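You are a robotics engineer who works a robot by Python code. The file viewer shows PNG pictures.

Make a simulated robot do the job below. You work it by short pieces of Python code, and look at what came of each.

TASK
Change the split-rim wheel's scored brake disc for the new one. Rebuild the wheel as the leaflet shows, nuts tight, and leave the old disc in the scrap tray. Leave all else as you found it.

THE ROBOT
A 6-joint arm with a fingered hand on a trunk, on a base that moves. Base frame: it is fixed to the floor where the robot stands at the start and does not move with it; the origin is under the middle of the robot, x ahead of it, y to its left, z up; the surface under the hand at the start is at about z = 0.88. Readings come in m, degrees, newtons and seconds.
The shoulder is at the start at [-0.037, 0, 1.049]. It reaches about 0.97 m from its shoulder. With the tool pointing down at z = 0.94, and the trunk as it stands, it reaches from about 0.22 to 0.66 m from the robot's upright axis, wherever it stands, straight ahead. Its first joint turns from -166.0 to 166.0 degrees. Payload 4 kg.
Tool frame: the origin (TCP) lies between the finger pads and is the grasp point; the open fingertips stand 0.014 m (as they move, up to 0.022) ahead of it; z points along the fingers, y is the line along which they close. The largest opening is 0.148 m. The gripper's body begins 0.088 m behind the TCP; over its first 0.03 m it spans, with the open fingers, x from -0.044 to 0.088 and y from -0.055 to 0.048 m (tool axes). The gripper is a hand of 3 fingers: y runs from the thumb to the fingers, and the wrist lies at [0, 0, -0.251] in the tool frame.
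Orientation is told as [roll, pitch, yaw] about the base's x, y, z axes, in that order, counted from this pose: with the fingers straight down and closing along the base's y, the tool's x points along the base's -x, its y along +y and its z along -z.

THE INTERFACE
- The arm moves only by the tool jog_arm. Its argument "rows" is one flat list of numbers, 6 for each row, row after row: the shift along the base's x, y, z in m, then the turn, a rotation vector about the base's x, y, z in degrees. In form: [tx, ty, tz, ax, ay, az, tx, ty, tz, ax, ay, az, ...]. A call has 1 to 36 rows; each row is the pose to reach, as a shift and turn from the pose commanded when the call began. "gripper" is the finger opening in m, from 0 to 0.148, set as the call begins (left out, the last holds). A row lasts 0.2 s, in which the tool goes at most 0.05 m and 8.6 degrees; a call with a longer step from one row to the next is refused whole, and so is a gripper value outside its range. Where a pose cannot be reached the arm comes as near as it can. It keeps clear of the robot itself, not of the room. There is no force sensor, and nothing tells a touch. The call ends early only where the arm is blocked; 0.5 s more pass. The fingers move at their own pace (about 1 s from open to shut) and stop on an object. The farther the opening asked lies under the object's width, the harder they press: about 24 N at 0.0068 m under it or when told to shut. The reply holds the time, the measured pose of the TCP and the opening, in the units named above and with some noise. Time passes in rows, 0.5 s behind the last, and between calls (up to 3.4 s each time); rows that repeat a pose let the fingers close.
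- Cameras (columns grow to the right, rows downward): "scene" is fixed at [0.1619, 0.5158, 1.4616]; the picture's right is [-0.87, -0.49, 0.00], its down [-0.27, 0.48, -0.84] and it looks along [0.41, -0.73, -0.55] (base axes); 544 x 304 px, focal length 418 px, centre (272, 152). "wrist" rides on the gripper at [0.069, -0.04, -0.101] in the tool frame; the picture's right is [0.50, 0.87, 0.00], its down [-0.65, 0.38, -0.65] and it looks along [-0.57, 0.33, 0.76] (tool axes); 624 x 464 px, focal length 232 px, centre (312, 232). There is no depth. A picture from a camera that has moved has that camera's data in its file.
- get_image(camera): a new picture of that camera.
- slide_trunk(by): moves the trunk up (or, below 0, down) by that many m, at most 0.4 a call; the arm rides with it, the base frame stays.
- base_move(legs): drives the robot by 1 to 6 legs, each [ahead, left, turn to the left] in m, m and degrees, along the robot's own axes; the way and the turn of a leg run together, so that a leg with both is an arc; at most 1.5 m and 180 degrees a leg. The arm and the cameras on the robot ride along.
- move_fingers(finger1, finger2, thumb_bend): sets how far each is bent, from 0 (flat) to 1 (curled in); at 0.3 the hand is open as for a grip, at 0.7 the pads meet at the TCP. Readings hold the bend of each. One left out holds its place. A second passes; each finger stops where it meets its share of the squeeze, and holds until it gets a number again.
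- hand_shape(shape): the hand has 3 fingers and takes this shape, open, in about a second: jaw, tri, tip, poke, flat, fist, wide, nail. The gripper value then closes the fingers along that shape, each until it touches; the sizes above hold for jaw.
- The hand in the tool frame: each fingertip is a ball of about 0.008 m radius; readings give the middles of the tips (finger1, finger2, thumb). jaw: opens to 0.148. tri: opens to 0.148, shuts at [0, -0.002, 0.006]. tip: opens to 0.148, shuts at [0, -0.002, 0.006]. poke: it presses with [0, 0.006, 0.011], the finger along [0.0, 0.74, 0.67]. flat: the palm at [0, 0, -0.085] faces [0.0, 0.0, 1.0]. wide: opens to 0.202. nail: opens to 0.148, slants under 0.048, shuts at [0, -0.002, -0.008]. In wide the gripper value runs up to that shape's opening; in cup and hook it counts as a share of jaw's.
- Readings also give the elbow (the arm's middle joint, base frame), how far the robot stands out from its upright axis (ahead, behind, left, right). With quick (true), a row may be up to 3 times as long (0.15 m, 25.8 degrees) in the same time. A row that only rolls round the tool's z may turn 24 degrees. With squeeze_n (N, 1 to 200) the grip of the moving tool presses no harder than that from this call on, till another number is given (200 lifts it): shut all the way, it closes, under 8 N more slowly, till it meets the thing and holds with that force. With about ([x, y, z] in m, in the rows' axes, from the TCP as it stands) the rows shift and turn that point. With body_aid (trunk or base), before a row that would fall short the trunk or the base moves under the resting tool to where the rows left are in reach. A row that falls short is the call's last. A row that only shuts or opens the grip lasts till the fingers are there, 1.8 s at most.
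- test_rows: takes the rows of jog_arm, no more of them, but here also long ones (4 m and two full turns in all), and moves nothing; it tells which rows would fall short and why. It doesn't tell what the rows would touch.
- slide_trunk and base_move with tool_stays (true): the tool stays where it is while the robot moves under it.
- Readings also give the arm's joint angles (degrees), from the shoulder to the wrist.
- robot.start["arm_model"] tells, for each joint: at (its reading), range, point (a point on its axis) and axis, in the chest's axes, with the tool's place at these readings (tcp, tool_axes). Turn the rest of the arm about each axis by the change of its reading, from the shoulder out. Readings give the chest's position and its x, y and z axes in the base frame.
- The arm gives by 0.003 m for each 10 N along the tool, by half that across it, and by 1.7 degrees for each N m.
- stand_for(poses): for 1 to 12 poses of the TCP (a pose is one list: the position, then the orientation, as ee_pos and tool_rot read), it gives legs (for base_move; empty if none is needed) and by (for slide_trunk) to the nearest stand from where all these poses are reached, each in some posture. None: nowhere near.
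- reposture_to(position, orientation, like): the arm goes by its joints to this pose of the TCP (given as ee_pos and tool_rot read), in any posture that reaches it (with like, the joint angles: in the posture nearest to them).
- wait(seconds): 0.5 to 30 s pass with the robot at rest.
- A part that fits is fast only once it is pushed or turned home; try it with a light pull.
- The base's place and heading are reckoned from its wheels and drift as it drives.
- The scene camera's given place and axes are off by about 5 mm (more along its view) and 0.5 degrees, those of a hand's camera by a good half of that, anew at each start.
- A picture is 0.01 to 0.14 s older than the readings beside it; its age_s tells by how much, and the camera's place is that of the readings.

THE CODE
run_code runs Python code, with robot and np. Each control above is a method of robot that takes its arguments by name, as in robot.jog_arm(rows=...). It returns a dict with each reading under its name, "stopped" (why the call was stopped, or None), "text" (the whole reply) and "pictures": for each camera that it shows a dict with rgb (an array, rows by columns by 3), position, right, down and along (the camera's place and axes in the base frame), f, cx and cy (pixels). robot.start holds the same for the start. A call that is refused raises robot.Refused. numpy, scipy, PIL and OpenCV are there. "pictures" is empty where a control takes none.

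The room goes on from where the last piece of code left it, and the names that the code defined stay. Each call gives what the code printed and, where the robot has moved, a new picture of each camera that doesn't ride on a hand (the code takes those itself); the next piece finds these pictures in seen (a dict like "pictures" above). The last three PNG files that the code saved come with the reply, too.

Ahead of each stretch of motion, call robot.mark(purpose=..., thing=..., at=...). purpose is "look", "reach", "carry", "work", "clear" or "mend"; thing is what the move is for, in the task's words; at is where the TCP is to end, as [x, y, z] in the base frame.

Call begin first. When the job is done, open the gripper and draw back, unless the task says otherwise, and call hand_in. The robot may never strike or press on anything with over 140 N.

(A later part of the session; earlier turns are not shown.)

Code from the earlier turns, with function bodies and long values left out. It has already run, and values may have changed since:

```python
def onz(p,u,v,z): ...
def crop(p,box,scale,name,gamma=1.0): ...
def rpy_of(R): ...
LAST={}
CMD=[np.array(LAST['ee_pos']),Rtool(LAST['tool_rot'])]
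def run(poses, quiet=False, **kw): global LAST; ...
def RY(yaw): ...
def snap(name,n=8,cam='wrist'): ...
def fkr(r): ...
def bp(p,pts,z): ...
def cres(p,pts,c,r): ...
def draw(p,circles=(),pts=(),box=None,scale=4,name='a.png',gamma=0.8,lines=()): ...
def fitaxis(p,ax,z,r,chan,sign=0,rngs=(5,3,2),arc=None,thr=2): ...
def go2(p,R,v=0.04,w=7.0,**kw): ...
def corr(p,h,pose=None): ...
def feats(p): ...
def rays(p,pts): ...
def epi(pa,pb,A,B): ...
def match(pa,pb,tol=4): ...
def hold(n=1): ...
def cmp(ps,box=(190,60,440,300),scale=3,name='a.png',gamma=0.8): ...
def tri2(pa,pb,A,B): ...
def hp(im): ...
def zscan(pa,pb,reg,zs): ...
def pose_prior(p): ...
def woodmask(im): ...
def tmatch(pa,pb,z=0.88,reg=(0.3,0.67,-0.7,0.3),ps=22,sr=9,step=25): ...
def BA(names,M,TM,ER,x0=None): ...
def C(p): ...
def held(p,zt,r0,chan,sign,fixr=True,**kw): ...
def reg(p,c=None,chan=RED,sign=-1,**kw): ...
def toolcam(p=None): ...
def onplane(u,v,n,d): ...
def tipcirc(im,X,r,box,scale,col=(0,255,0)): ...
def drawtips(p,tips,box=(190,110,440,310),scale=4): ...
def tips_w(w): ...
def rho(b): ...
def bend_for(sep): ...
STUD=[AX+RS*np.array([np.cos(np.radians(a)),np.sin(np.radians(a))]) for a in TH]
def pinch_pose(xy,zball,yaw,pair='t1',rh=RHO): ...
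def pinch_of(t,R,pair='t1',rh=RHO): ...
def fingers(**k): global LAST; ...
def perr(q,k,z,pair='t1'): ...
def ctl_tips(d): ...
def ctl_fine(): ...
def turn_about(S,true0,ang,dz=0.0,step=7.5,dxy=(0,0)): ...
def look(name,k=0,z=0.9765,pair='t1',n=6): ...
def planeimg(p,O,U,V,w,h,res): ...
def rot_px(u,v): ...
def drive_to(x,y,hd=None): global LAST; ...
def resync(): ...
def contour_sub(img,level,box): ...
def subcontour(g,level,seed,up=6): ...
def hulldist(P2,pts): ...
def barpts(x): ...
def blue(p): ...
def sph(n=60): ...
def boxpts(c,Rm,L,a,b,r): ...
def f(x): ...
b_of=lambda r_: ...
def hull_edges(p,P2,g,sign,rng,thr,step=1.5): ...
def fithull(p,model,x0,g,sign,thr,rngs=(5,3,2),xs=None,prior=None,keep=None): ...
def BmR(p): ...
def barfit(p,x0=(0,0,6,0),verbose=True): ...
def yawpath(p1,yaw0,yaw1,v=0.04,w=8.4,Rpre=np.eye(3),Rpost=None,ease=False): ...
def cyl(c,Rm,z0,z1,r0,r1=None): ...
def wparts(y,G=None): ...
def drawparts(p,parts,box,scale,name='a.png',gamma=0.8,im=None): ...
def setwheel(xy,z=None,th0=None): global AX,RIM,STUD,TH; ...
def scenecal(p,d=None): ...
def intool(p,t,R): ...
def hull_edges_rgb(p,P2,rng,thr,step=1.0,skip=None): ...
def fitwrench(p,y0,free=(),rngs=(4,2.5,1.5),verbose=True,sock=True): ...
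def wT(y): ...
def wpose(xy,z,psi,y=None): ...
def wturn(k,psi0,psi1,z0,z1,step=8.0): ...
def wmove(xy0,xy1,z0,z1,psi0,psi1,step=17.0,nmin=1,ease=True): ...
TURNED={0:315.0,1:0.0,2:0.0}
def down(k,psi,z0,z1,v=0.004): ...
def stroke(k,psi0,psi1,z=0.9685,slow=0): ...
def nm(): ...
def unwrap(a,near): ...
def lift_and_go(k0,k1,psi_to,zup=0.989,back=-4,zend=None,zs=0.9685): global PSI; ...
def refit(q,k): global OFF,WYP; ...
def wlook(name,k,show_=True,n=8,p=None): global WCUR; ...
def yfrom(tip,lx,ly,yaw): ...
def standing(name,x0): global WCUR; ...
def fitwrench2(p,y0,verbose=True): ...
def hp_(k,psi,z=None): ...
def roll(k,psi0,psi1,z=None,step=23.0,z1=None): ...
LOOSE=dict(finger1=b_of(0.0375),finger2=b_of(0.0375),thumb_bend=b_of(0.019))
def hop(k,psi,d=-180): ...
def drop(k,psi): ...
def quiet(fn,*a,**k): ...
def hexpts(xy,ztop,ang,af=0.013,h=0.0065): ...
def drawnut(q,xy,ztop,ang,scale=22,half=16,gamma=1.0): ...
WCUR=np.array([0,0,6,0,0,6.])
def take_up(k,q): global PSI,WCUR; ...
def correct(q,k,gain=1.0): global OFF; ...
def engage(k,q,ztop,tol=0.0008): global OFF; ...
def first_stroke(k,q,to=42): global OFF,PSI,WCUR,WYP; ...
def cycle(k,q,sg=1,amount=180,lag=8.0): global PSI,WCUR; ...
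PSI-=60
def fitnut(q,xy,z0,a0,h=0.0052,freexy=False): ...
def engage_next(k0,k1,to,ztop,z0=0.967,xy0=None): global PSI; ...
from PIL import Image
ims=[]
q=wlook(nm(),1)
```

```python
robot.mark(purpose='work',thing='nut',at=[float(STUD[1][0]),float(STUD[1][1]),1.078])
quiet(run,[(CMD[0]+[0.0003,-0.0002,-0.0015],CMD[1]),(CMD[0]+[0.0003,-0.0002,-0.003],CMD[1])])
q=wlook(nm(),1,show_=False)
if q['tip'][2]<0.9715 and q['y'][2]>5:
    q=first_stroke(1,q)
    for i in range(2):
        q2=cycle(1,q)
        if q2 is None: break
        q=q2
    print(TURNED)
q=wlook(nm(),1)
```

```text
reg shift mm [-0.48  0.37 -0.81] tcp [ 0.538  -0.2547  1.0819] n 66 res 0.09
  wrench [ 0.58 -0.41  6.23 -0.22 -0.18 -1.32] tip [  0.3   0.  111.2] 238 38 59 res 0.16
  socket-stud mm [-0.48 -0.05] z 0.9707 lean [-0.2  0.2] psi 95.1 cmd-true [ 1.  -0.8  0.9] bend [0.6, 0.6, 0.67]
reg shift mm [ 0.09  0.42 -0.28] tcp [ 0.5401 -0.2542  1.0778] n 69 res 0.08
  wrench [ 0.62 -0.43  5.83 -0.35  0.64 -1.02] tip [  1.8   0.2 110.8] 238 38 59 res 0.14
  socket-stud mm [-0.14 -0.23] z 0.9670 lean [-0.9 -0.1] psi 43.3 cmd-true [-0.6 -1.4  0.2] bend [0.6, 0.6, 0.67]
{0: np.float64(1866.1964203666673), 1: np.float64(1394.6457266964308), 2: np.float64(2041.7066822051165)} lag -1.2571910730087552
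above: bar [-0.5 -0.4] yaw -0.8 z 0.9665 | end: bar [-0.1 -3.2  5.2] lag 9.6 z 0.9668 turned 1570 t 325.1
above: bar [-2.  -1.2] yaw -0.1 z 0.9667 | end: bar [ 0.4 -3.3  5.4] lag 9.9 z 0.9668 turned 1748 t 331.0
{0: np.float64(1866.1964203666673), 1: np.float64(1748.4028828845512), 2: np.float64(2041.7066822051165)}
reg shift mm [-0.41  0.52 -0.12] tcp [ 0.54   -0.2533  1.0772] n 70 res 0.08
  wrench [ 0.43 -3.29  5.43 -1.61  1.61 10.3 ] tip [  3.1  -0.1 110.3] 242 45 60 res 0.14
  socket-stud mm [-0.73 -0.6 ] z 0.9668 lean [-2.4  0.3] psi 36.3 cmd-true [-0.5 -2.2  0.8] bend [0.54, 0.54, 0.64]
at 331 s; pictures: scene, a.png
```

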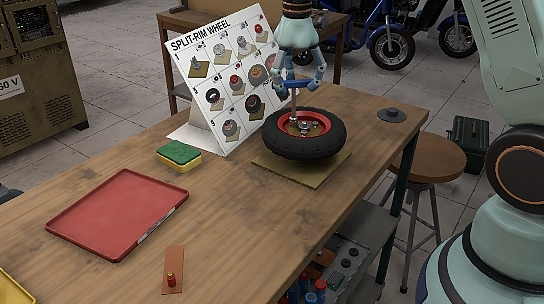

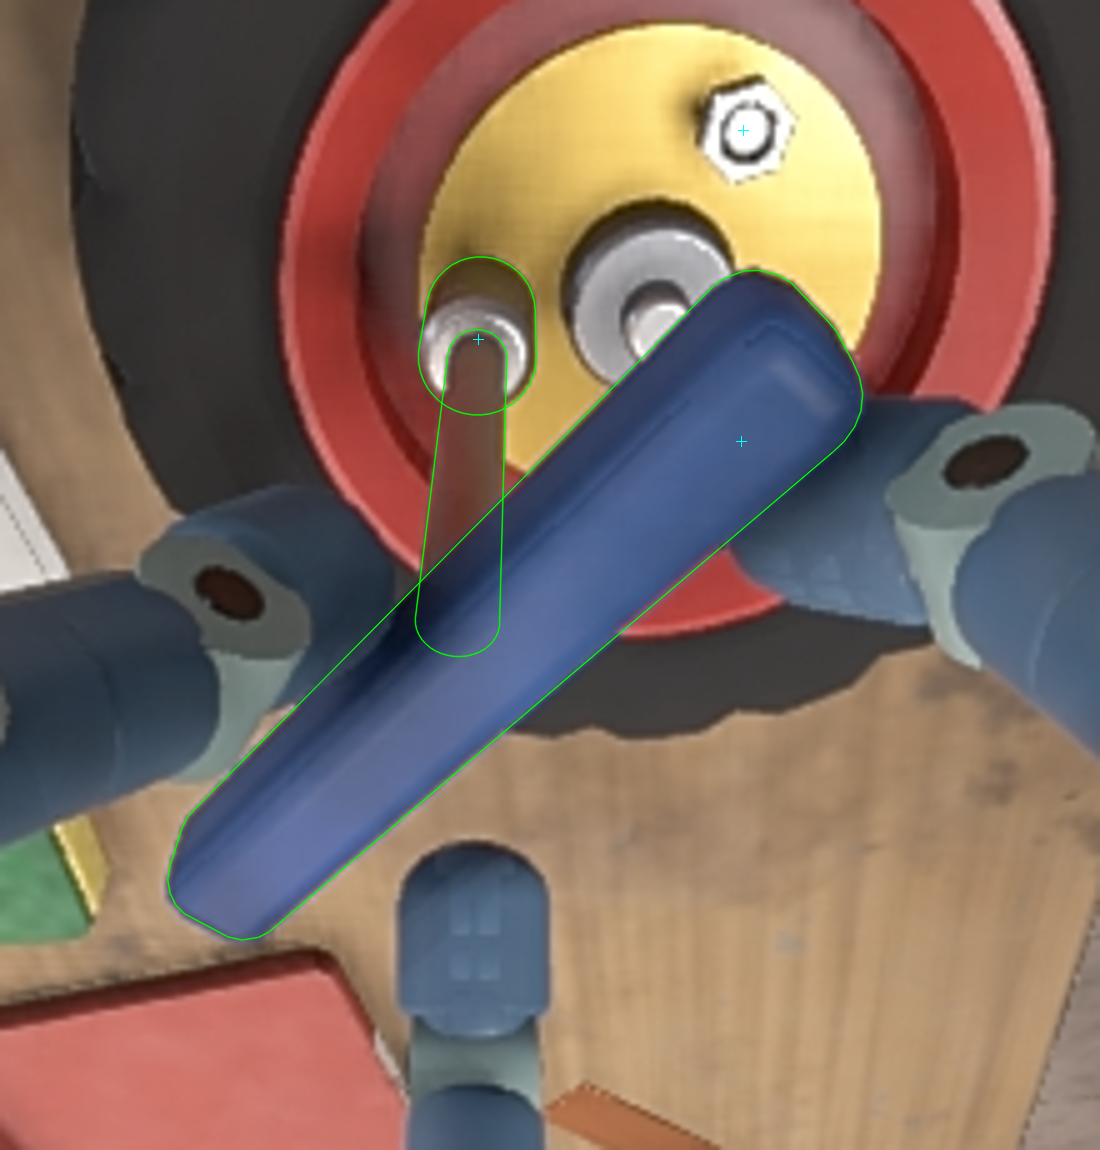

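```python
WS=np.array([0.52,0.33])
robot.mark(purpose='carry',thing='wrench',at=[0.52,0.33,0.99])
q=take_up(1,q)
ps=down(1,PSI,0.967,0.998,v=0.007)+[wpose(STUD[1]+[0,0.002],1.012,PSI)]
n=16; w=np.sin(np.linspace(0.25,np.pi-0.25,n)); f=np.cumsum(w)/w.sum()
for a in f:
    xy=STUD[1]+(WS-STUD[1])*a; z=1.012+0.02*np.sin(np.pi*min(1,a/0.6))*(a<0.6)-(0.085*((a-0.6)/0.4)**1.5 if a>0.6 else 0)
    ps.append(wpose(xy,z,PSI*(1-a)))
st=[np.linalg.norm(ps[i+1][0]-ps[i][0]) for i in range(len(ps)-1)]; print(np.round(st,3))
if max(st)<0.05:
    run(ps)
else:
    print('too long')
```

```text
reg shift mm [-0.71  0.62  0.29] tcp [ 0.5398 -0.2535  1.0774] n 69 res 0.09
  wrench [ 2.52 -0.44  5.67  0.14  0.18 -0.52] tip [  2.8  -0.7 110.7] 242 43 60 res 0.14
  socket-stud mm [-0.65 -0.62] z 0.9668 lean [-0.1 -0.1] psi 36.9 cmd-true [-0.2 -2.1  0.6] bend [0.6, 0.6, 0.67]
[0.006 0.006 0.006 0.006 0.014 0.011 0.022 0.03  0.037 0.043 0.047 0.05  0.052 0.053 0.051 0.049 0.045 0.04  0.033 0.024 0.015]
too long
at 333 s; pictures: scene
```

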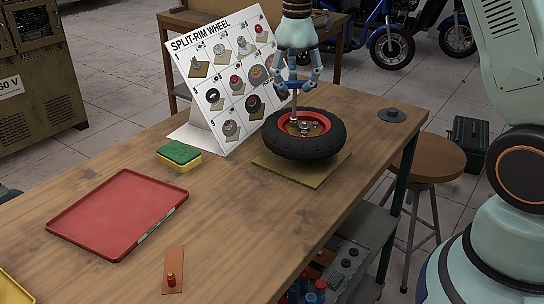

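```python
def yaw_now():
    return YAW[0]
def flow(wps,vmax=0.045,wmax=8.2,v0=0.008,v1=0.008,acc=0.012,rad=0.04,Rfun=None,start=None):
    """wps: list of (pos,yaw[,vmax of the leg]); corners are rounded. Returns rows (pos,R)."""
    P=[np.r_[CMD[0],YAW[0]] if start is None else np.array(start,float)]+[np.r_[w[0],w[1]] for w in wps]
    V=[w[2] if len(w)>2 else vmax for w in wps]
    pts=[P[0]]; vl=[V[0]]
    def L(a,b): return np.linalg.norm((b-a)[:3])
    for i in range(1,len(P)):
        a,b=P[i-1],P[i]
        if i<len(P)-1:
            c=P[i+1]; r=min(rad,0.45*L(a,b),0.45*L(b,c))
            if r>1e-4:
                s=b+(a-b)*r/L(a,b); e=b+(c-b)*r/L(b,c)
                s0=pts[-1]
                for t in np.linspace(0,1,60)[1:]: pts.append(s0+(s-s0)*t); vl.append(V[i-1])
                for t in np.linspace(0,1,30)[1:]: pts.append((1-t)**2*s+2*t*(1-t)*b+t*t*e); vl.append(V[i-1] if t<0.5 else V[i])
                continue
        s0=pts[-1]
        for t in np.linspace(0,1,60)[1:]: pts.append(s0+(b-s0)*t); vl.append(V[i-1])
    pts=np.array(pts); vl=np.array(vl); d=np.diff(pts,axis=0); ds=np.maximum(np.linalg.norm(d[:,:3],axis=1),1e-9)
    ds_eq=np.maximum(ds,np.abs(d[:,3])/wmax*vmax)
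    lim=np.minimum(vl[1:]*ds_eq/ds,vmax); v=np.r_[v0,lim]; v[-1]=min(v[-1],v1)
    for i in range(1,len(v)): v[i]=min(v[i],np.sqrt(v[i-1]**2+2*acc*ds_eq[i-1]))
    for i in range(len(v)-2,-1,-1): v[i]=min(v[i],np.sqrt(v[i+1]**2+2*acc*ds_eq[i]))
    T=np.r_[0,np.cumsum(ds_eq/((v[1:]+v[:-1])/2))]; n=max(1,int(np.ceil(T[-1])))
    out=np.array([np.interp(np.arange(1,n+1)*T[-1]/n,T,pts[:,j]) for j in range(4)]).T
    flow.end=out[-1,3]
    return [(o[:3],RY(o[3])) if Rfun is None else Rfun(o) for o in out]
def fl(wps,kw={},**k):
    ps=flow(wps,**k); r=run(ps,quiet=True,**kw)
    if not r['stopped']: YAW[0]=flow.end
    else: YAW[0]=unwrap(r['tool_rot'][2],flow.end)
    print('   rows',len(ps),'t',r['time_s'],'pos',r['ee_pos'],'rot',r['tool_rot'],'bend',r['bend'],'q7',r['joint angles'][-1]); return r
YAW=[PSI]
s1=STUD[1]
ps=flow([([*s1,0.999],PSI,0.007),([s1[0],s1[1],1.025],PSI),([0.53,0.20,1.01],5),([*WS,0.99],0),([*WS,0.905],0,0.025)],start=[*s1,0.967,PSI],Rfun=lambda o:wpose(o[:2],o[2],o[3]),rad=0.03)
print(len(ps),np.round([np.linalg.norm(ps[i+1][0]-ps[i][0]) for i in range(len(ps)-1)],3))
run(ps); PSI=0; YAW[0]=0
p=snap(nm(),8); y=fitwrench2(p,WCUR); WCUR=y; tip,Rm=wT(y); t,R=pose_prior(p)
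print('tip',t+R@tip,'lean',np.degrees((R@Rm)[:2,2]))
draw(C(p),scale=2,name='a.png');
```

```text
24 [0.007 0.007 0.007 0.008 0.016 0.026 0.039 0.044 0.044 0.044 0.044 0.044 0.044 0.044 0.044 0.044 0.044 0.042 0.032 0.024 0.024 0.023 0.013]
t 337.8 stopped None pos [0.5243, 0.328, 1.0144] rot [0.1, -0.3, -0.2] w 0.0211 bend [0.6, 0.6, 0.67]
   q [-40.7, 38.3, 0.0, 76.5, -4.4, 60.5, -46.8] base [0.0755, -0.0615, 0.4] trunk [-0.299, 0.018] out [0.512, 0.26, 0.443, 0.26]
   err mm [ 2.  -0.3 -1.3] deg [-0.  -0.1  0.3] w 0.0211
  wrench [ 2.4  -0.07  6.23 -1.9  -0.49 -0.46] tip [  1.5   3.4 111.2] 237 39 59 res 0.14
tip [0.52298764 0.33127091 0.90308527] lean [0.78483627 2.0612688 ]
at 338 s; pictures: scene, a.png
```

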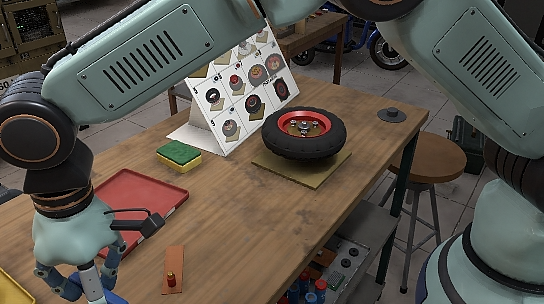

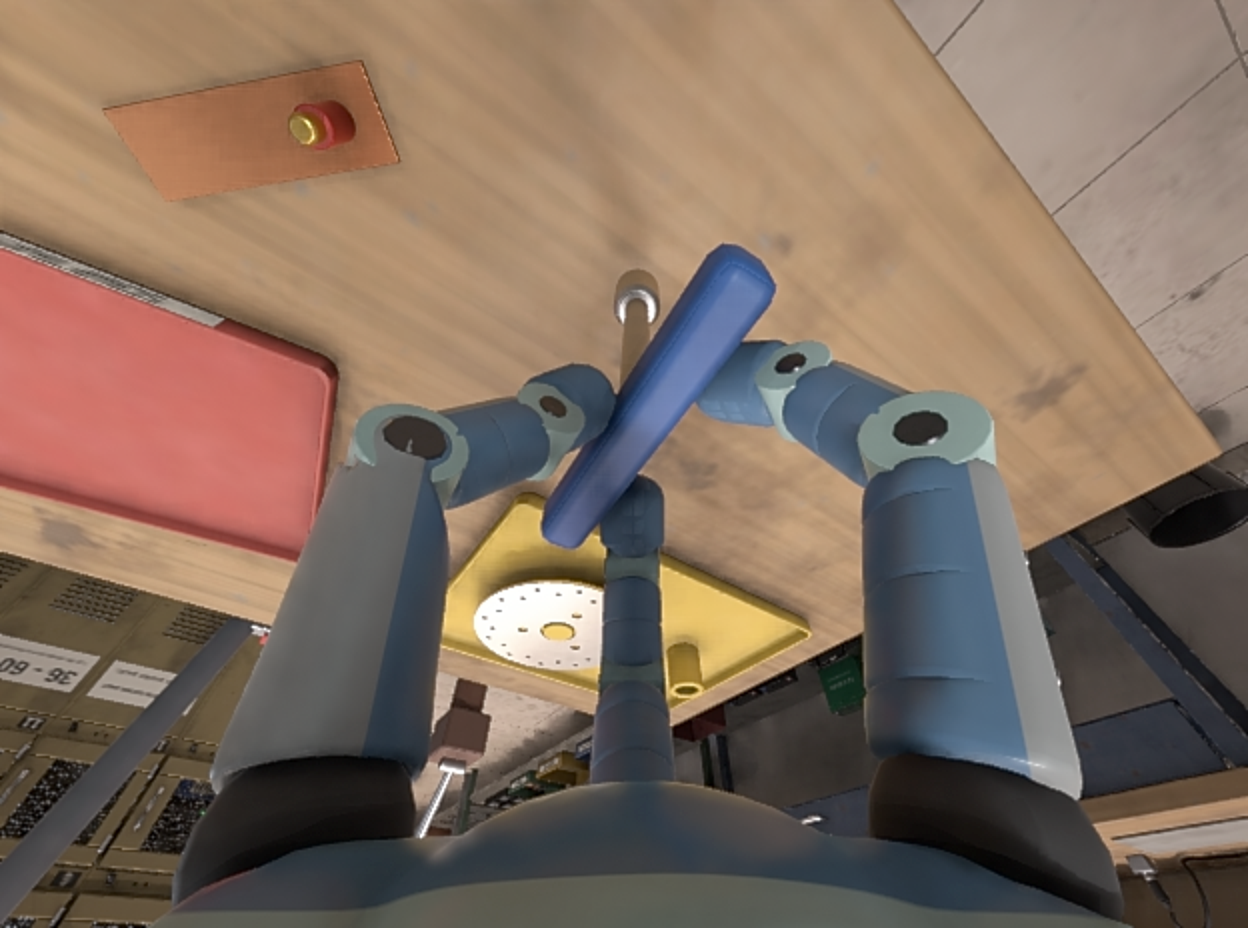

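```python
PLAB=p
WYP=y.copy()
ps=[wpose(WS,z,0) for z in (0.897,0.890,0.885,0.8825,0.881)]
run(ps)
p=snap(nm(),8); y=fitwrench2(p,WCUR); WCUR=y; tip,Rm=wT(y); t,R=pose_prior(p)
print('tip',t+R@tip,'lean',np.degrees((R@Rm)[:2,2]))
crop(p,(0,90,160,190),8,'b.png')
```

```text
t 339.2 stopped None pos [0.5231, 0.328, 0.9918] rot [-1.9, 0.4, -0.4] w 0.0211 bend [0.6, 0.6, 0.67]
   q [-41.0, 41.2, 0.0, 75.2, -5.6, 60.9, -45.3] base [0.0755, -0.0615, 0.4] trunk [-0.299, 0.018] out [0.512, 0.26, 0.453, 0.26]
   err mm [ 0.9 -0.1 -0.4] deg [ 0.  -0.1  0.1] w 0.0211
  wrench [ 2.39 -0.09  6.23 -1.96 -0.46 -0.47] tip [  1.6   3.5 111.2] 242 40 59 res 0.15
tip [0.5209365  0.32865262 0.88034381] lean [0.02114953 0.08326218]
at 339 s; pictures: scene, b.png
```

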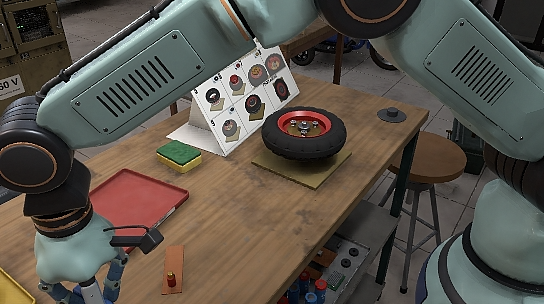

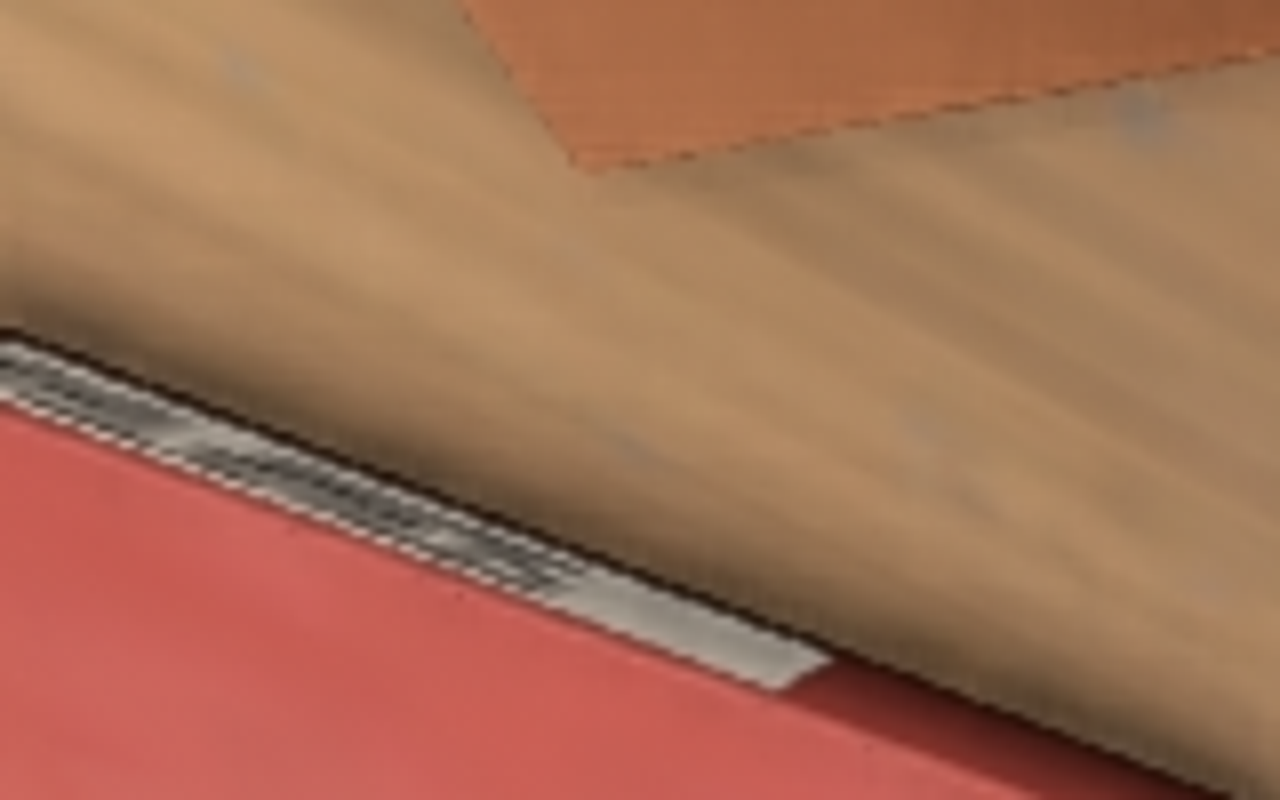

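```python
robot.mark(purpose='clear',thing='wrench',at=[0.52,0.33,1.05])
quiet(run,[wpose(WS,0.880,0)])
fingers(**LOOSE)
p=snap(nm(),8); y=fitwrench2(p,WCUR); WCUR=y; tip,Rm=wT(y); t,R=pose_prior(p)
print('tip',t+R@tip,'lean',np.degrees((R@Rm)[:2,2]),'psi',rpy_of(R@Rm))
WSTAND=dict(tip=t+R@tip,psi=rpy_of(R@Rm)[2],cmd=(CMD[0].copy(),CMD[1].copy()))
```

```text
fingers None [0.54, 0.54, 0.64] [[33.2, 18.6, 6.2], [-33.5, 18.6, 6.3], [0.0, -19.5, 6.1]] [0.5231, 0.328, 0.9914]
  wrench [ 1.6  -0.15  7.4  -1.63 -0.42 -0.35] tip [  0.8   2.8 112.4] 259 41 57 res 0.15
tip [0.52167492 0.32794397 0.87878279] lean [-0.00948033 -0.24710498] psi [-0.24711775  0.0091621  -0.073805  ]
at 341 s; pictures: scene
```

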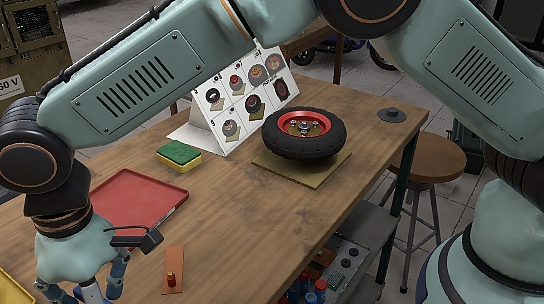

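```python
OFF=np.array([0.0,-0.0013,0.0006])
k=1; yw=-25
t1,_=pinch_pose(STUD[k],1.004,yw,'t1',0.015)
robot.mark(purpose='reach',thing='nut',at=[float(v) for v in t1-[0,0,0.027]])
c=CMD[0].copy()
quiet(run,[(c+[0,0,0.008],CMD[1]),(c+[0,0,0.018],CMD[1]),(c+[0,0,0.03],CMD[1])])
fl([(c+[0,0,0.075],0),([0.545,-0.2,1.06],yw),(t1+OFF+[0,0,0.035],yw),(t1+OFF,yw)],v0=0.012,rad=0.05)
fingers(finger1=b_of(0.021),finger2=0.3,thumb_bend=b_of(0.021))
q=look(nm(),k,z=1.004)
b=fitnut(q,STUD[k],0.977,0,freexy=True); print(b); y=b[1]
a,b_=drawnut(q,STUD[k]+y[2:4]*1e-3,y[0]*1e-3,y[1],scale=16); Image.fromarray(np.hstack([a,b_])).save('n.png')
draw(q,scale=2,name='a.png',pts=[q['tcp']+q['R']@np.array(t) for t in LAST['fingertips']]);
```

```text
err mm [ 0.2 -1.3 -2.7] deg [0.3 0.1 0.2] w 0.035
   rows 17 t 345.7 pos [0.5462, -0.2567, 1.0079] rot [0.2, 0.2, -24.8] bend [0.54, 0.54, 0.64] q7 -89.7
  fingers None [0.63, 0.36, 0.63] [[18.2, 10.5, 5.6], [-60.4, 35.3, 6.8], [-0.6, -21.3, 6.0]] [0.5462, -0.2566, 1.0084]
reg shift mm [0.38 1.13 0.1 ] tcp [ 0.5474 -0.2552  1.0084] n 58 res 0.09
  pinch err mm [ 1.08 -1.11 -1.59] yaw -24.8
  cmd-true mm [-1.47 -0.22  2.18]
  balls r [17.1 78.8 20. ] ang [105.   9. -84.] z [1.0029 1.0017 1.0023]
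(np.float64(0.16366768108015636), array([976.9772973 ,   7.11733805,   0.01384443,  -0.09626766,  13.31379082]), 47, np.float64(0.1423910853354755))
at 347 s; pictures: scene, n.png, a.png
```

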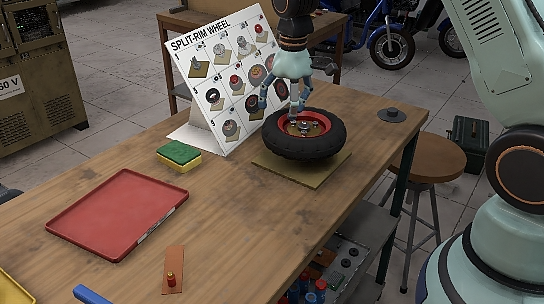

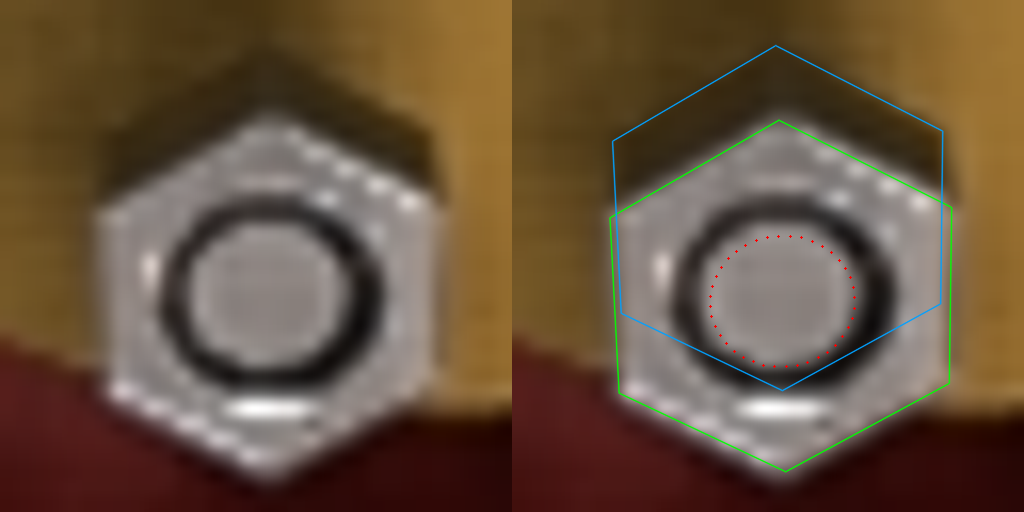

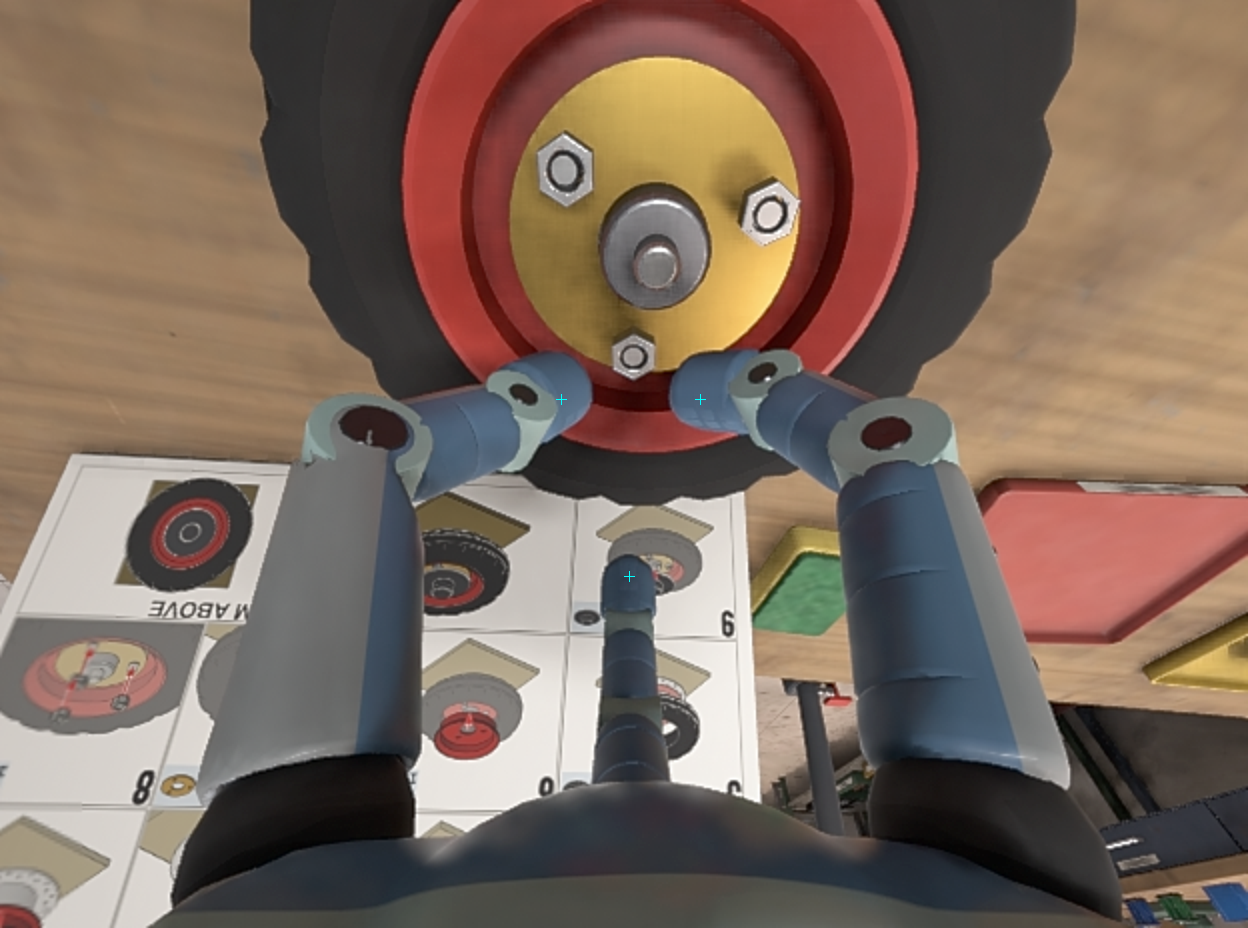

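```python
def pp(k,z,yw,xy=None):
    t,R=pinch_pose(STUD[k] if xy is None else xy,z,yw,'t1',0.015); return (t+OFF,R)
OFF=(CMD[0]-q['tcp'])*[0.7,0.7,0.6]+[0,-0.0003,0]
yw=-21.5
run([pp(k,0.995,-23),pp(k,0.987,yw),pp(k,0.9815,yw),pp(k,0.979,yw)],quiet=True); YAW[0]=yw
q=look(nm(),k,z=0.979)
draw(q,scale=6,box=(230,130,410,250),name='a.png',pts=[q['tcp']+q['R']@np.array(t) for t in LAST['fingertips']]);
```

```text
err mm [ 0.4  0.1 -0.7] deg [ 0.3 -0.  -0.1] w 0.0214
reg shift mm [-0.8   0.13 -0.75] tcp [ 0.5456 -0.2541  0.9849] n 58 res 0.11
  pinch err mm [-0.69 -0.47 -0.14] yaw -21.5
  cmd-true mm [-0.73 -0.01  1.44]
  balls r [18.1 88.9 19.3] ang [114.  13. -86.] z [0.9794 0.9788 0.9787]
at 348 s; pictures: scene, a.png
```

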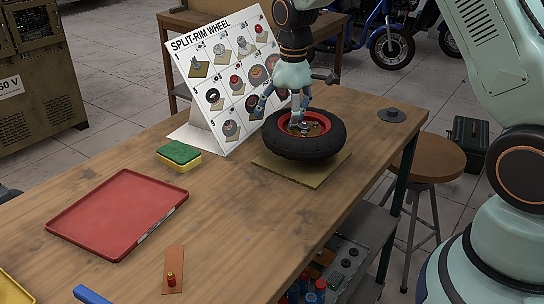

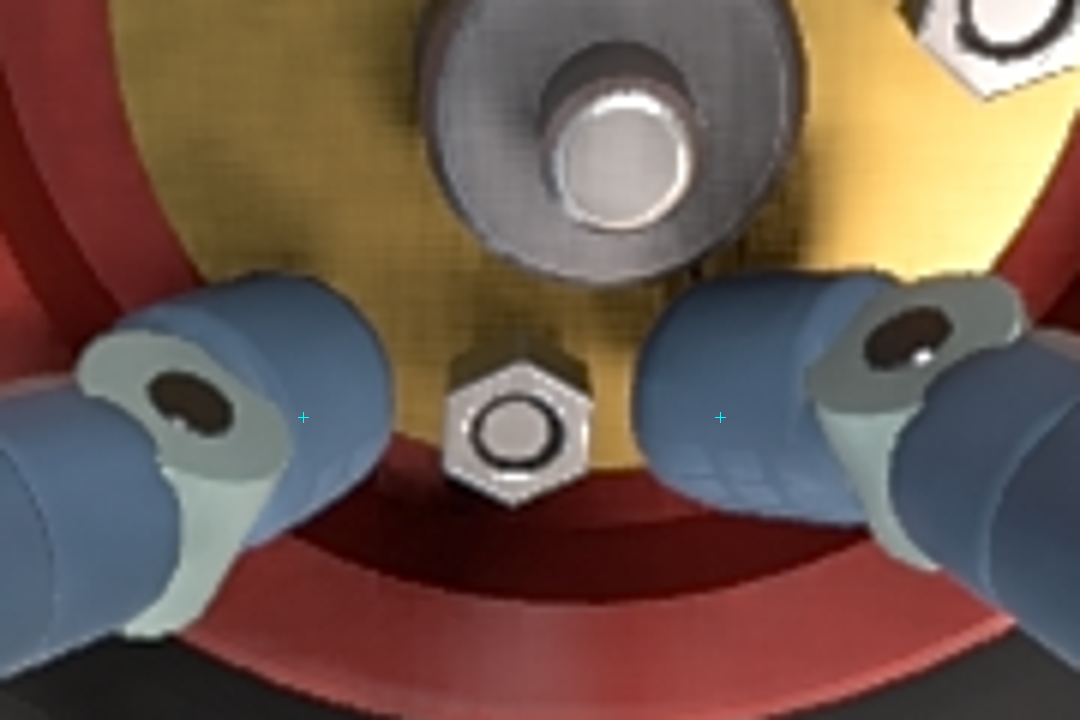

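```python
OFF=OFF+[0.0003,0.0003,0]
run([pp(k,0.9768,yw)],quiet=True)
fingers(finger1=0.672,thumb_bend=0.672)
q=look(nm(),k,z=0.9768)
im1=draw(q,scale=6,box=(230,150,410,240),name=None,pts=[q['tcp']+q['R']@np.array(t) for t in LAST['fingertips']]);
Image.fromarray(im1).save('a.png')
```

```text
err mm [ 0.2  0.  -0.8] deg [ 0.3 -0.  -0.1] w 0.0214
  fingers None [0.67, 0.3, 0.66] [[11.1, 7.7, 5.5], [-70.8, 40.9, 6.2], [0.8, -13.7, 4.9]] [0.5446, -0.2547, 0.9836]
reg shift mm [-1.04  0.88  0.48] tcp [ 0.5442 -0.2539  0.9837] n 57 res 0.1
  pinch err mm [-2.14 -0.28  0.88] yaw -21.6
  cmd-true mm [1.02 0.11 0.42]
  balls r [12.3 87.5 11.6] ang [103.  13. -86.] z [0.9782 0.9776 0.9787]
at 350 s; pictures: scene, a.png
```

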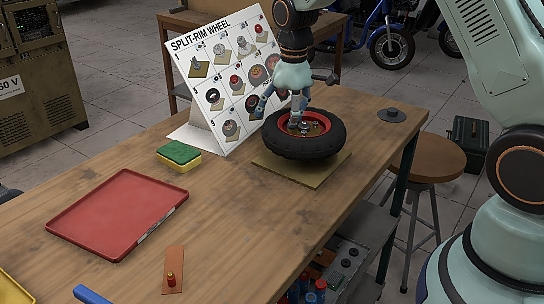

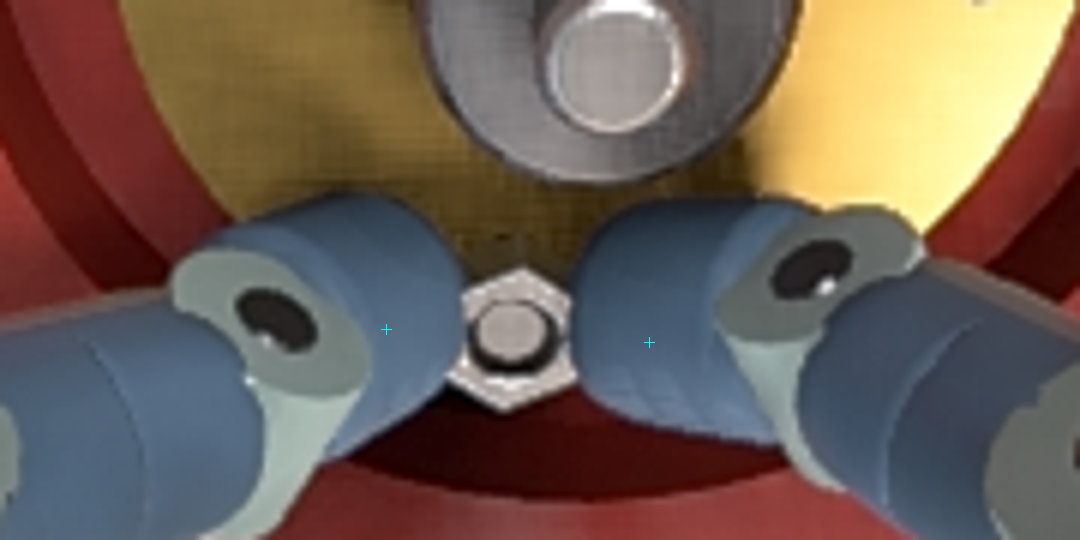

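```python
robot.mark(purpose='carry',thing='nut',at=[0.425,-0.42,0.896])
c=CMD[0].copy()
run([(c+[-0.0003,0,0.002],CMD[1]),(c+[-0.0006,0,0.0045],CMD[1]),(c+[-0.0008,0,0.008],CMD[1])],quiet=True)
print(LAST['fingertips'],LAST['bend'])
q=look(nm(),k,z=0.9848)
draw(q,scale=6,box=(230,130,410,240),name='a.png',pts=[q['tcp']+q['R']@np.array(t) for t in LAST['fingertips']]);
```

```text
err mm [0.2 0.6 0.2] deg [ 0.3 -0.1 -0.1] w 0.0098
[[0.0104, 0.0093, 0.0056], [-0.0708, 0.0409, 0.0062], [-0.0002, -0.012, 0.0039]] [0.67, 0.3, 0.66]
reg shift mm [ 0.2   0.4  -0.72] tcp [ 0.5443 -0.2534  0.9916] n 58 res 0.11
  pinch err mm [-2.01  0.22  0.77] yaw -21.6
  cmd-true mm [ 0.09 -0.39  0.51]
  balls r [13.9 87.7 10. ] ang [ 96.  13. -76.] z [0.986  0.9856 0.9876]
at 351 s; pictures: scene, a.png
```

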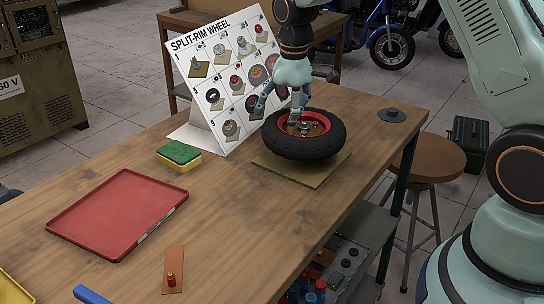

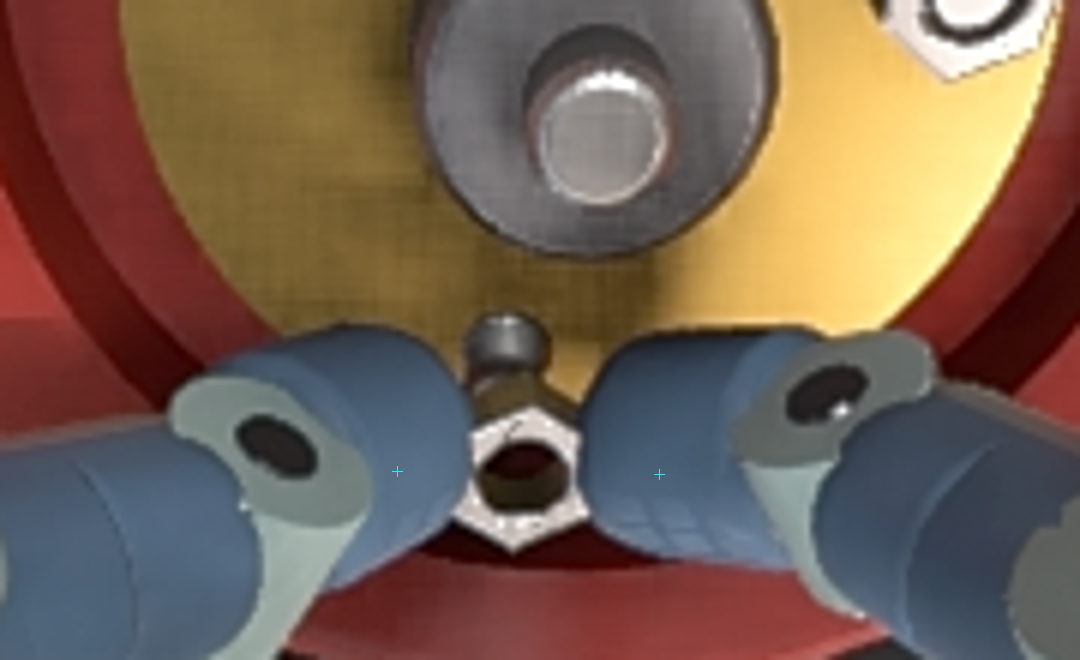

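```python
NUTXY={1:np.array([0.45,-0.475]),0:np.array([0.40,-0.44]),2:np.array([0.392,-0.497])}
def nut_to_table(k,yw0,yw1):
    xy=NUTXY[k]; c=CMD[0].copy(); t,_=pinch_pose(xy,0.8965,yw1,'t1',0.0135)
    robot.mark(purpose='carry',thing='nut',at=[float(v) for v in t-[0,0,0.006]])
    d=t[:2]-c[:2]; 
    fl([(np.r_[c[:2],1.025],yw0),(np.r_[c[:2]+0.85*d,1.02],yw0+0.8*(yw1-yw0)),(np.r_[t[:2],0.96],yw1),(t,yw1,0.025)],v0=0.006,v1=0.004,acc=0.010,rad=0.04)
    p=snap(nm(),6); qq=C(p); qq['tcp'],qq['R']=pose_prior(p); print(qq['tcp'],LAST['fingertips']); return qq
q=nut_to_table(1,yw,-75)
draw(q,scale=6,box=(230,130,410,240),name='a.png',pts=[q['tcp']+q['R']@np.array(t) for t in LAST['fingertips']]);
```

```text
err mm [-0.8  1.2  0.6] deg [ 0.1 -0.2 -0.1] w 0.0098
   rows 13 t 353.7 pos [0.454, -0.4786, 0.9031] rot [0.2, 0.0, -75.1] bend [0.67, 0.3, 0.66] q7 -66.2
[ 0.45542327 -0.4792326   0.90238392] [[0.0104, 0.0093, 0.0056], [-0.0708, 0.0409, 0.0062], [-0.0002, -0.012, 0.0039]]
at 354 s; pictures: scene, a.png
```

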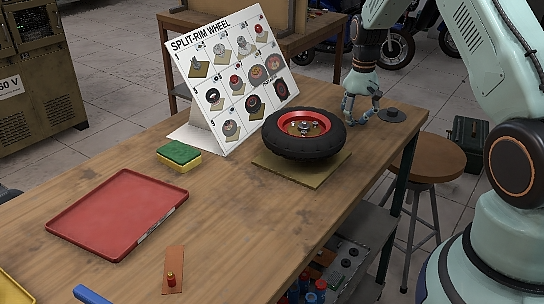

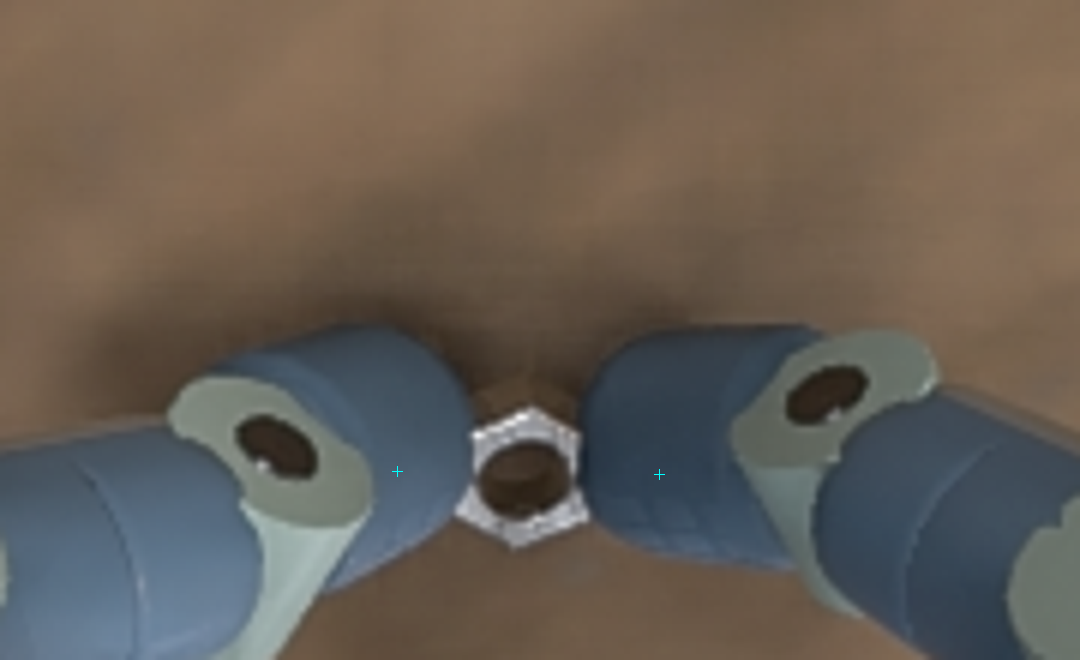

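```python
def nut_release(dz=0.008):
    c=CMD[0].copy()
    run([(c-[0,0,dz*0.6],CMD[1]),(c-[0,0,dz],CMD[1])],quiet=True); print(LAST['fingertips'],LAST['ee_pos'])
    robot.mark(purpose='clear',thing='nut',at=[float(v) for v in c+[0,0,0.03]])
    fingers(finger1=b_of(0.021),thumb_bend=b_of(0.021))
    p=snap(nm(),6); qq=C(p); qq['tcp'],qq['R']=pose_prior(p); return qq
q=nut_release()
draw(q,scale=6,box=(230,130,410,240),name='a.png',pts=[q['tcp']+q['R']@np.array(t) for t in LAST['fingertips']]);
```

```text
err mm [-0.3  1.1 -0.3] deg [ 0.1 -0.2  0. ] w 0.0097
[[0.0104, 0.0093, 0.0056], [-0.0708, 0.0409, 0.0062], [-0.0002, -0.012, 0.0039]] [0.4545, -0.4787, 0.8942]
  fingers None [0.64, 0.3, 0.63] [[16.7, 7.9, 6.6], [-70.8, 40.9, 6.2], [0.3, -20.7, 6.5]] [0.4542, -0.4794, 0.8949]
at 356 s; pictures: scene, a.png
```

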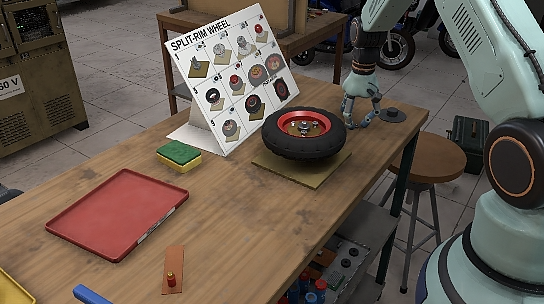

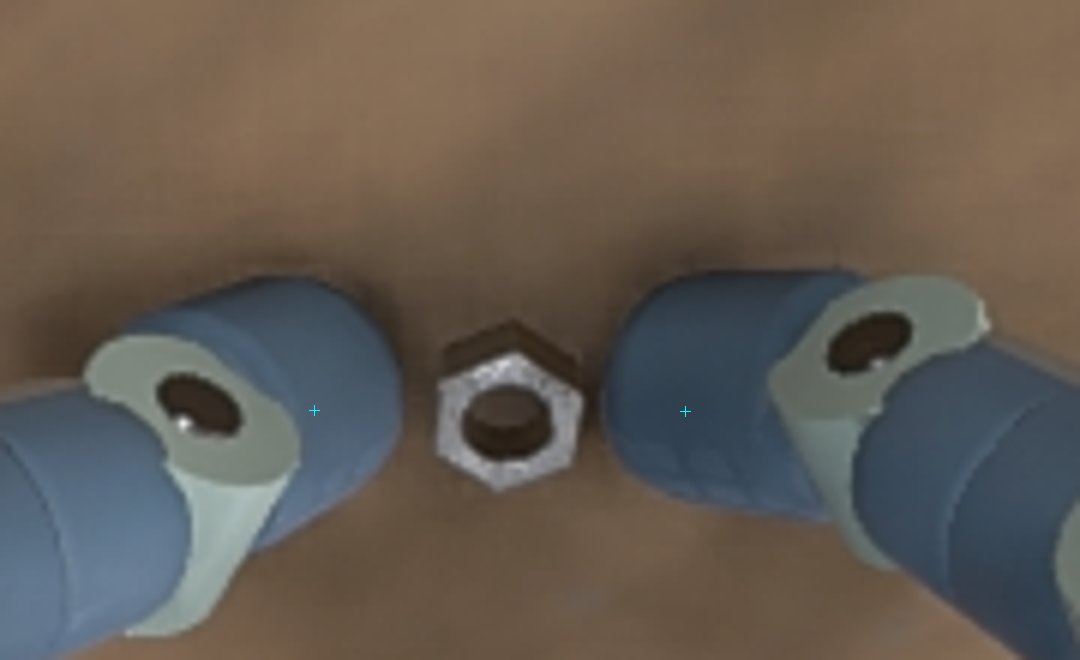

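```python
def nut_fit(q,xy,z0,fixz=True,h=0.0052,sign=-1):
    g=q['rgb'].astype(float)[...,2]; best=None
    def model(y): return hexpts(xy+y[2:4]*1e-3,y[0]*1e-3,y[1],af=y[4]*1e-3,h=h)[:6]
    for a in np.arange(0,60,10):
        try: y,e,res=fithull(q,model,[z0*1000,a,0,0,13.],g,sign,8,rngs=(3,2,1.5),prior=lambda y:np.r_[y[2:4]/10,(y[0]-z0*1000)/(0.02 if fixz else 3)])
        except Exception as ex: continue
        sc=res+2.0/len(e)
        if best is None or sc<best[0]: best=(sc,y,len(e),res)
    y=best[1]; print('  nut xy',np.round(xy+y[2:4]*1e-3,4),'z %.4f'%(y[0]*1e-3),'corner %.1f'%(y[1]%60),'af %.1f'%y[4],best[2],round(best[3],2))
    return xy+y[2:4]*1e-3,y[1]%60,y
g0=onz(q,230+508/6,130+420/6,0.885); NUTPOS={}
NUTPOS[1]=nut_fit(q,g0[:2],0.885)
def nut_approach(k,yw):
    global OFF
    OFF=np.array([-0.0005,-0.0005,0.001]); t,_=pp(k,1.002,yw); c=CMD[0].copy(); y0=YAW[0]
    robot.mark(purpose='reach',thing='nut',at=[float(v) for v in t-[0,0,0.025]])
    fl([(c+[0,0,0.03],y0,0.02),(np.r_[c[:2]+0.15*(t-c)[:2],1.03],y0+0.35*(yw-y0)),(np.r_[t[:2],1.035],y0+0.9*(yw-y0)),(t,yw)],wmax=16,kw=dict(quick=True),rad=0.04)
    q=look(nm(),k,z=1.002); xy,a,_=nut_fit(q,STUD[k],0.977)
    yw2=(yw+30)+((a-(yw+30)+30)%60-30)-30+1.5; yw2=max(yw2,-276)
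    OFF=(CMD[0]-q['tcp'])*[0.7,0.7,0.6]+[0,0,0]
    run([pp(k,0.994,(yw+yw2)/2),pp(k,0.987,yw2),pp(k,0.9815,yw2),pp(k,0.979,yw2)],quiet=True); YAW[0]=yw2
    q=look(nm(),k,z=0.979); return q
k=0
q=nut_approach(0,-146)
draw(q,scale=6,box=(230,130,410,240),name='a.png',pts=[q['tcp']+q['R']@np.array(t) for t in LAST['fingertips']]);
```

```text
nut xy [ 0.45   -0.4755] z 0.8850 corner 8.2 af 13.0 51 0.11
   err mm [ 1.1 -2.6 -0.2] deg [ 0.  -0.2  0.1] w 0.0212
   rows 11 t 358.3 pos [0.4889, -0.2869, 1.0088] rot [0.1, 0.2, -145.9] bend [0.63, 0.3, 0.63] q7 24.7
reg shift mm [-0.27  0.6   0.19] tcp [ 0.4884 -0.2863  1.0088] n 57 res 0.11
  pinch err mm [ 0.37 -2.11  0.81] yaw -145.9
  cmd-true mm [-0.67  1.97  0.21]
  balls r [20.  91.4 16.6] ang [100.   9. -85.] z [1.0026 1.0024 1.0022]
  nut xy [ 0.4907 -0.2766] z 0.9770 corner 4.6 af 13.0 47 0.1
   err mm [ 0.4 -1.  -0.5] deg [ 0.1 -0.2 -0.2] w 0.0212
reg shift mm [-0.81  0.04 -0.58] tcp [ 0.4871 -0.2839  0.9837] n 57 res 0.1
  pinch err mm [-1.21  0.41 -1.3 ] yaw -144.1
  cmd-true mm [0.95 1.34 1.45]
  balls r [17.6 89.8 19.2] ang [108.  10. -87.] z [0.9775 0.9772 0.9772]
at 359 s; pictures: scene, a.png
```

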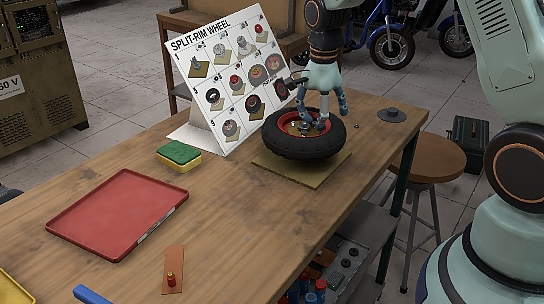

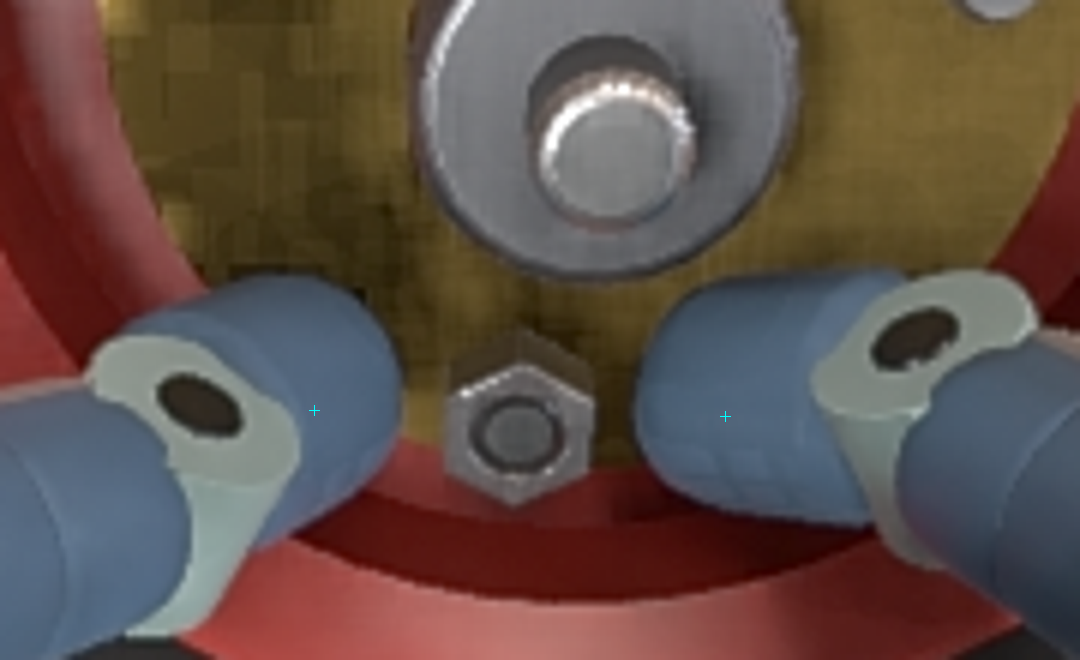

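```python
def nut_pinch(k,q,z=0.9764):
    zb=np.mean([(q['tcp']+q['R']@np.array(LAST['fingertips'][i]))[2] for i in (0,2)])
    run([(CMD[0]+[0,0,z-zb],CMD[1])],quiet=True)
    fingers(finger1=0.672,thumb_bend=0.672)
    robot.mark(purpose='carry',thing='nut',at=[float(NUTXY[k][0]),float(NUTXY[k][1]),0.895])
    c=CMD[0].copy()
    run([(c+[0,0,0.002],CMD[1]),(c+[0,0,0.0045],CMD[1]),(c+[0,0,0.009],CMD[1])],quiet=True); print(LAST['fingertips'])
    q=look(nm(),k,z=0.9854)
    draw(q,scale=6,box=(230,130,410,240),name='a.png',pts=[q['tcp']+q['R']@np.array(t) for t in LAST['fingertips']]); return q
q=nut_pinch(0,q)
```

```text
err mm [ 0.3  0.3 -1. ] deg [ 0.1 -0.2 -0.1] w 0.0212
  fingers None [0.67, 0.3, 0.64] [[11.1, 7.2, 6.1], [-70.8, 40.9, 6.2], [0.5, -14.9, 3.4]] [0.4889, -0.284, 0.9829]
   err mm [ 0.1 -1.7  0.2] deg [ 0.1 -0.2 -0.2] w 0.0095
[[0.0099, 0.0069, 0.0057], [-0.0708, 0.0409, 0.0062], [0.0005, -0.0149, 0.0034]]
reg shift mm [-0.3   0.58 -0.53] tcp [ 0.4873 -0.2839  0.9927] n 56 res 0.09
  pinch err mm [-0.98  0.37  1.36] yaw -144.1
  cmd-true mm [0.71 1.37 0.48]
  balls r [10.3 89.7 13.7] ang [ 85.  10. -79.] z [0.9871 0.9863 0.9893]
at 362 s; pictures: scene, a.png
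```

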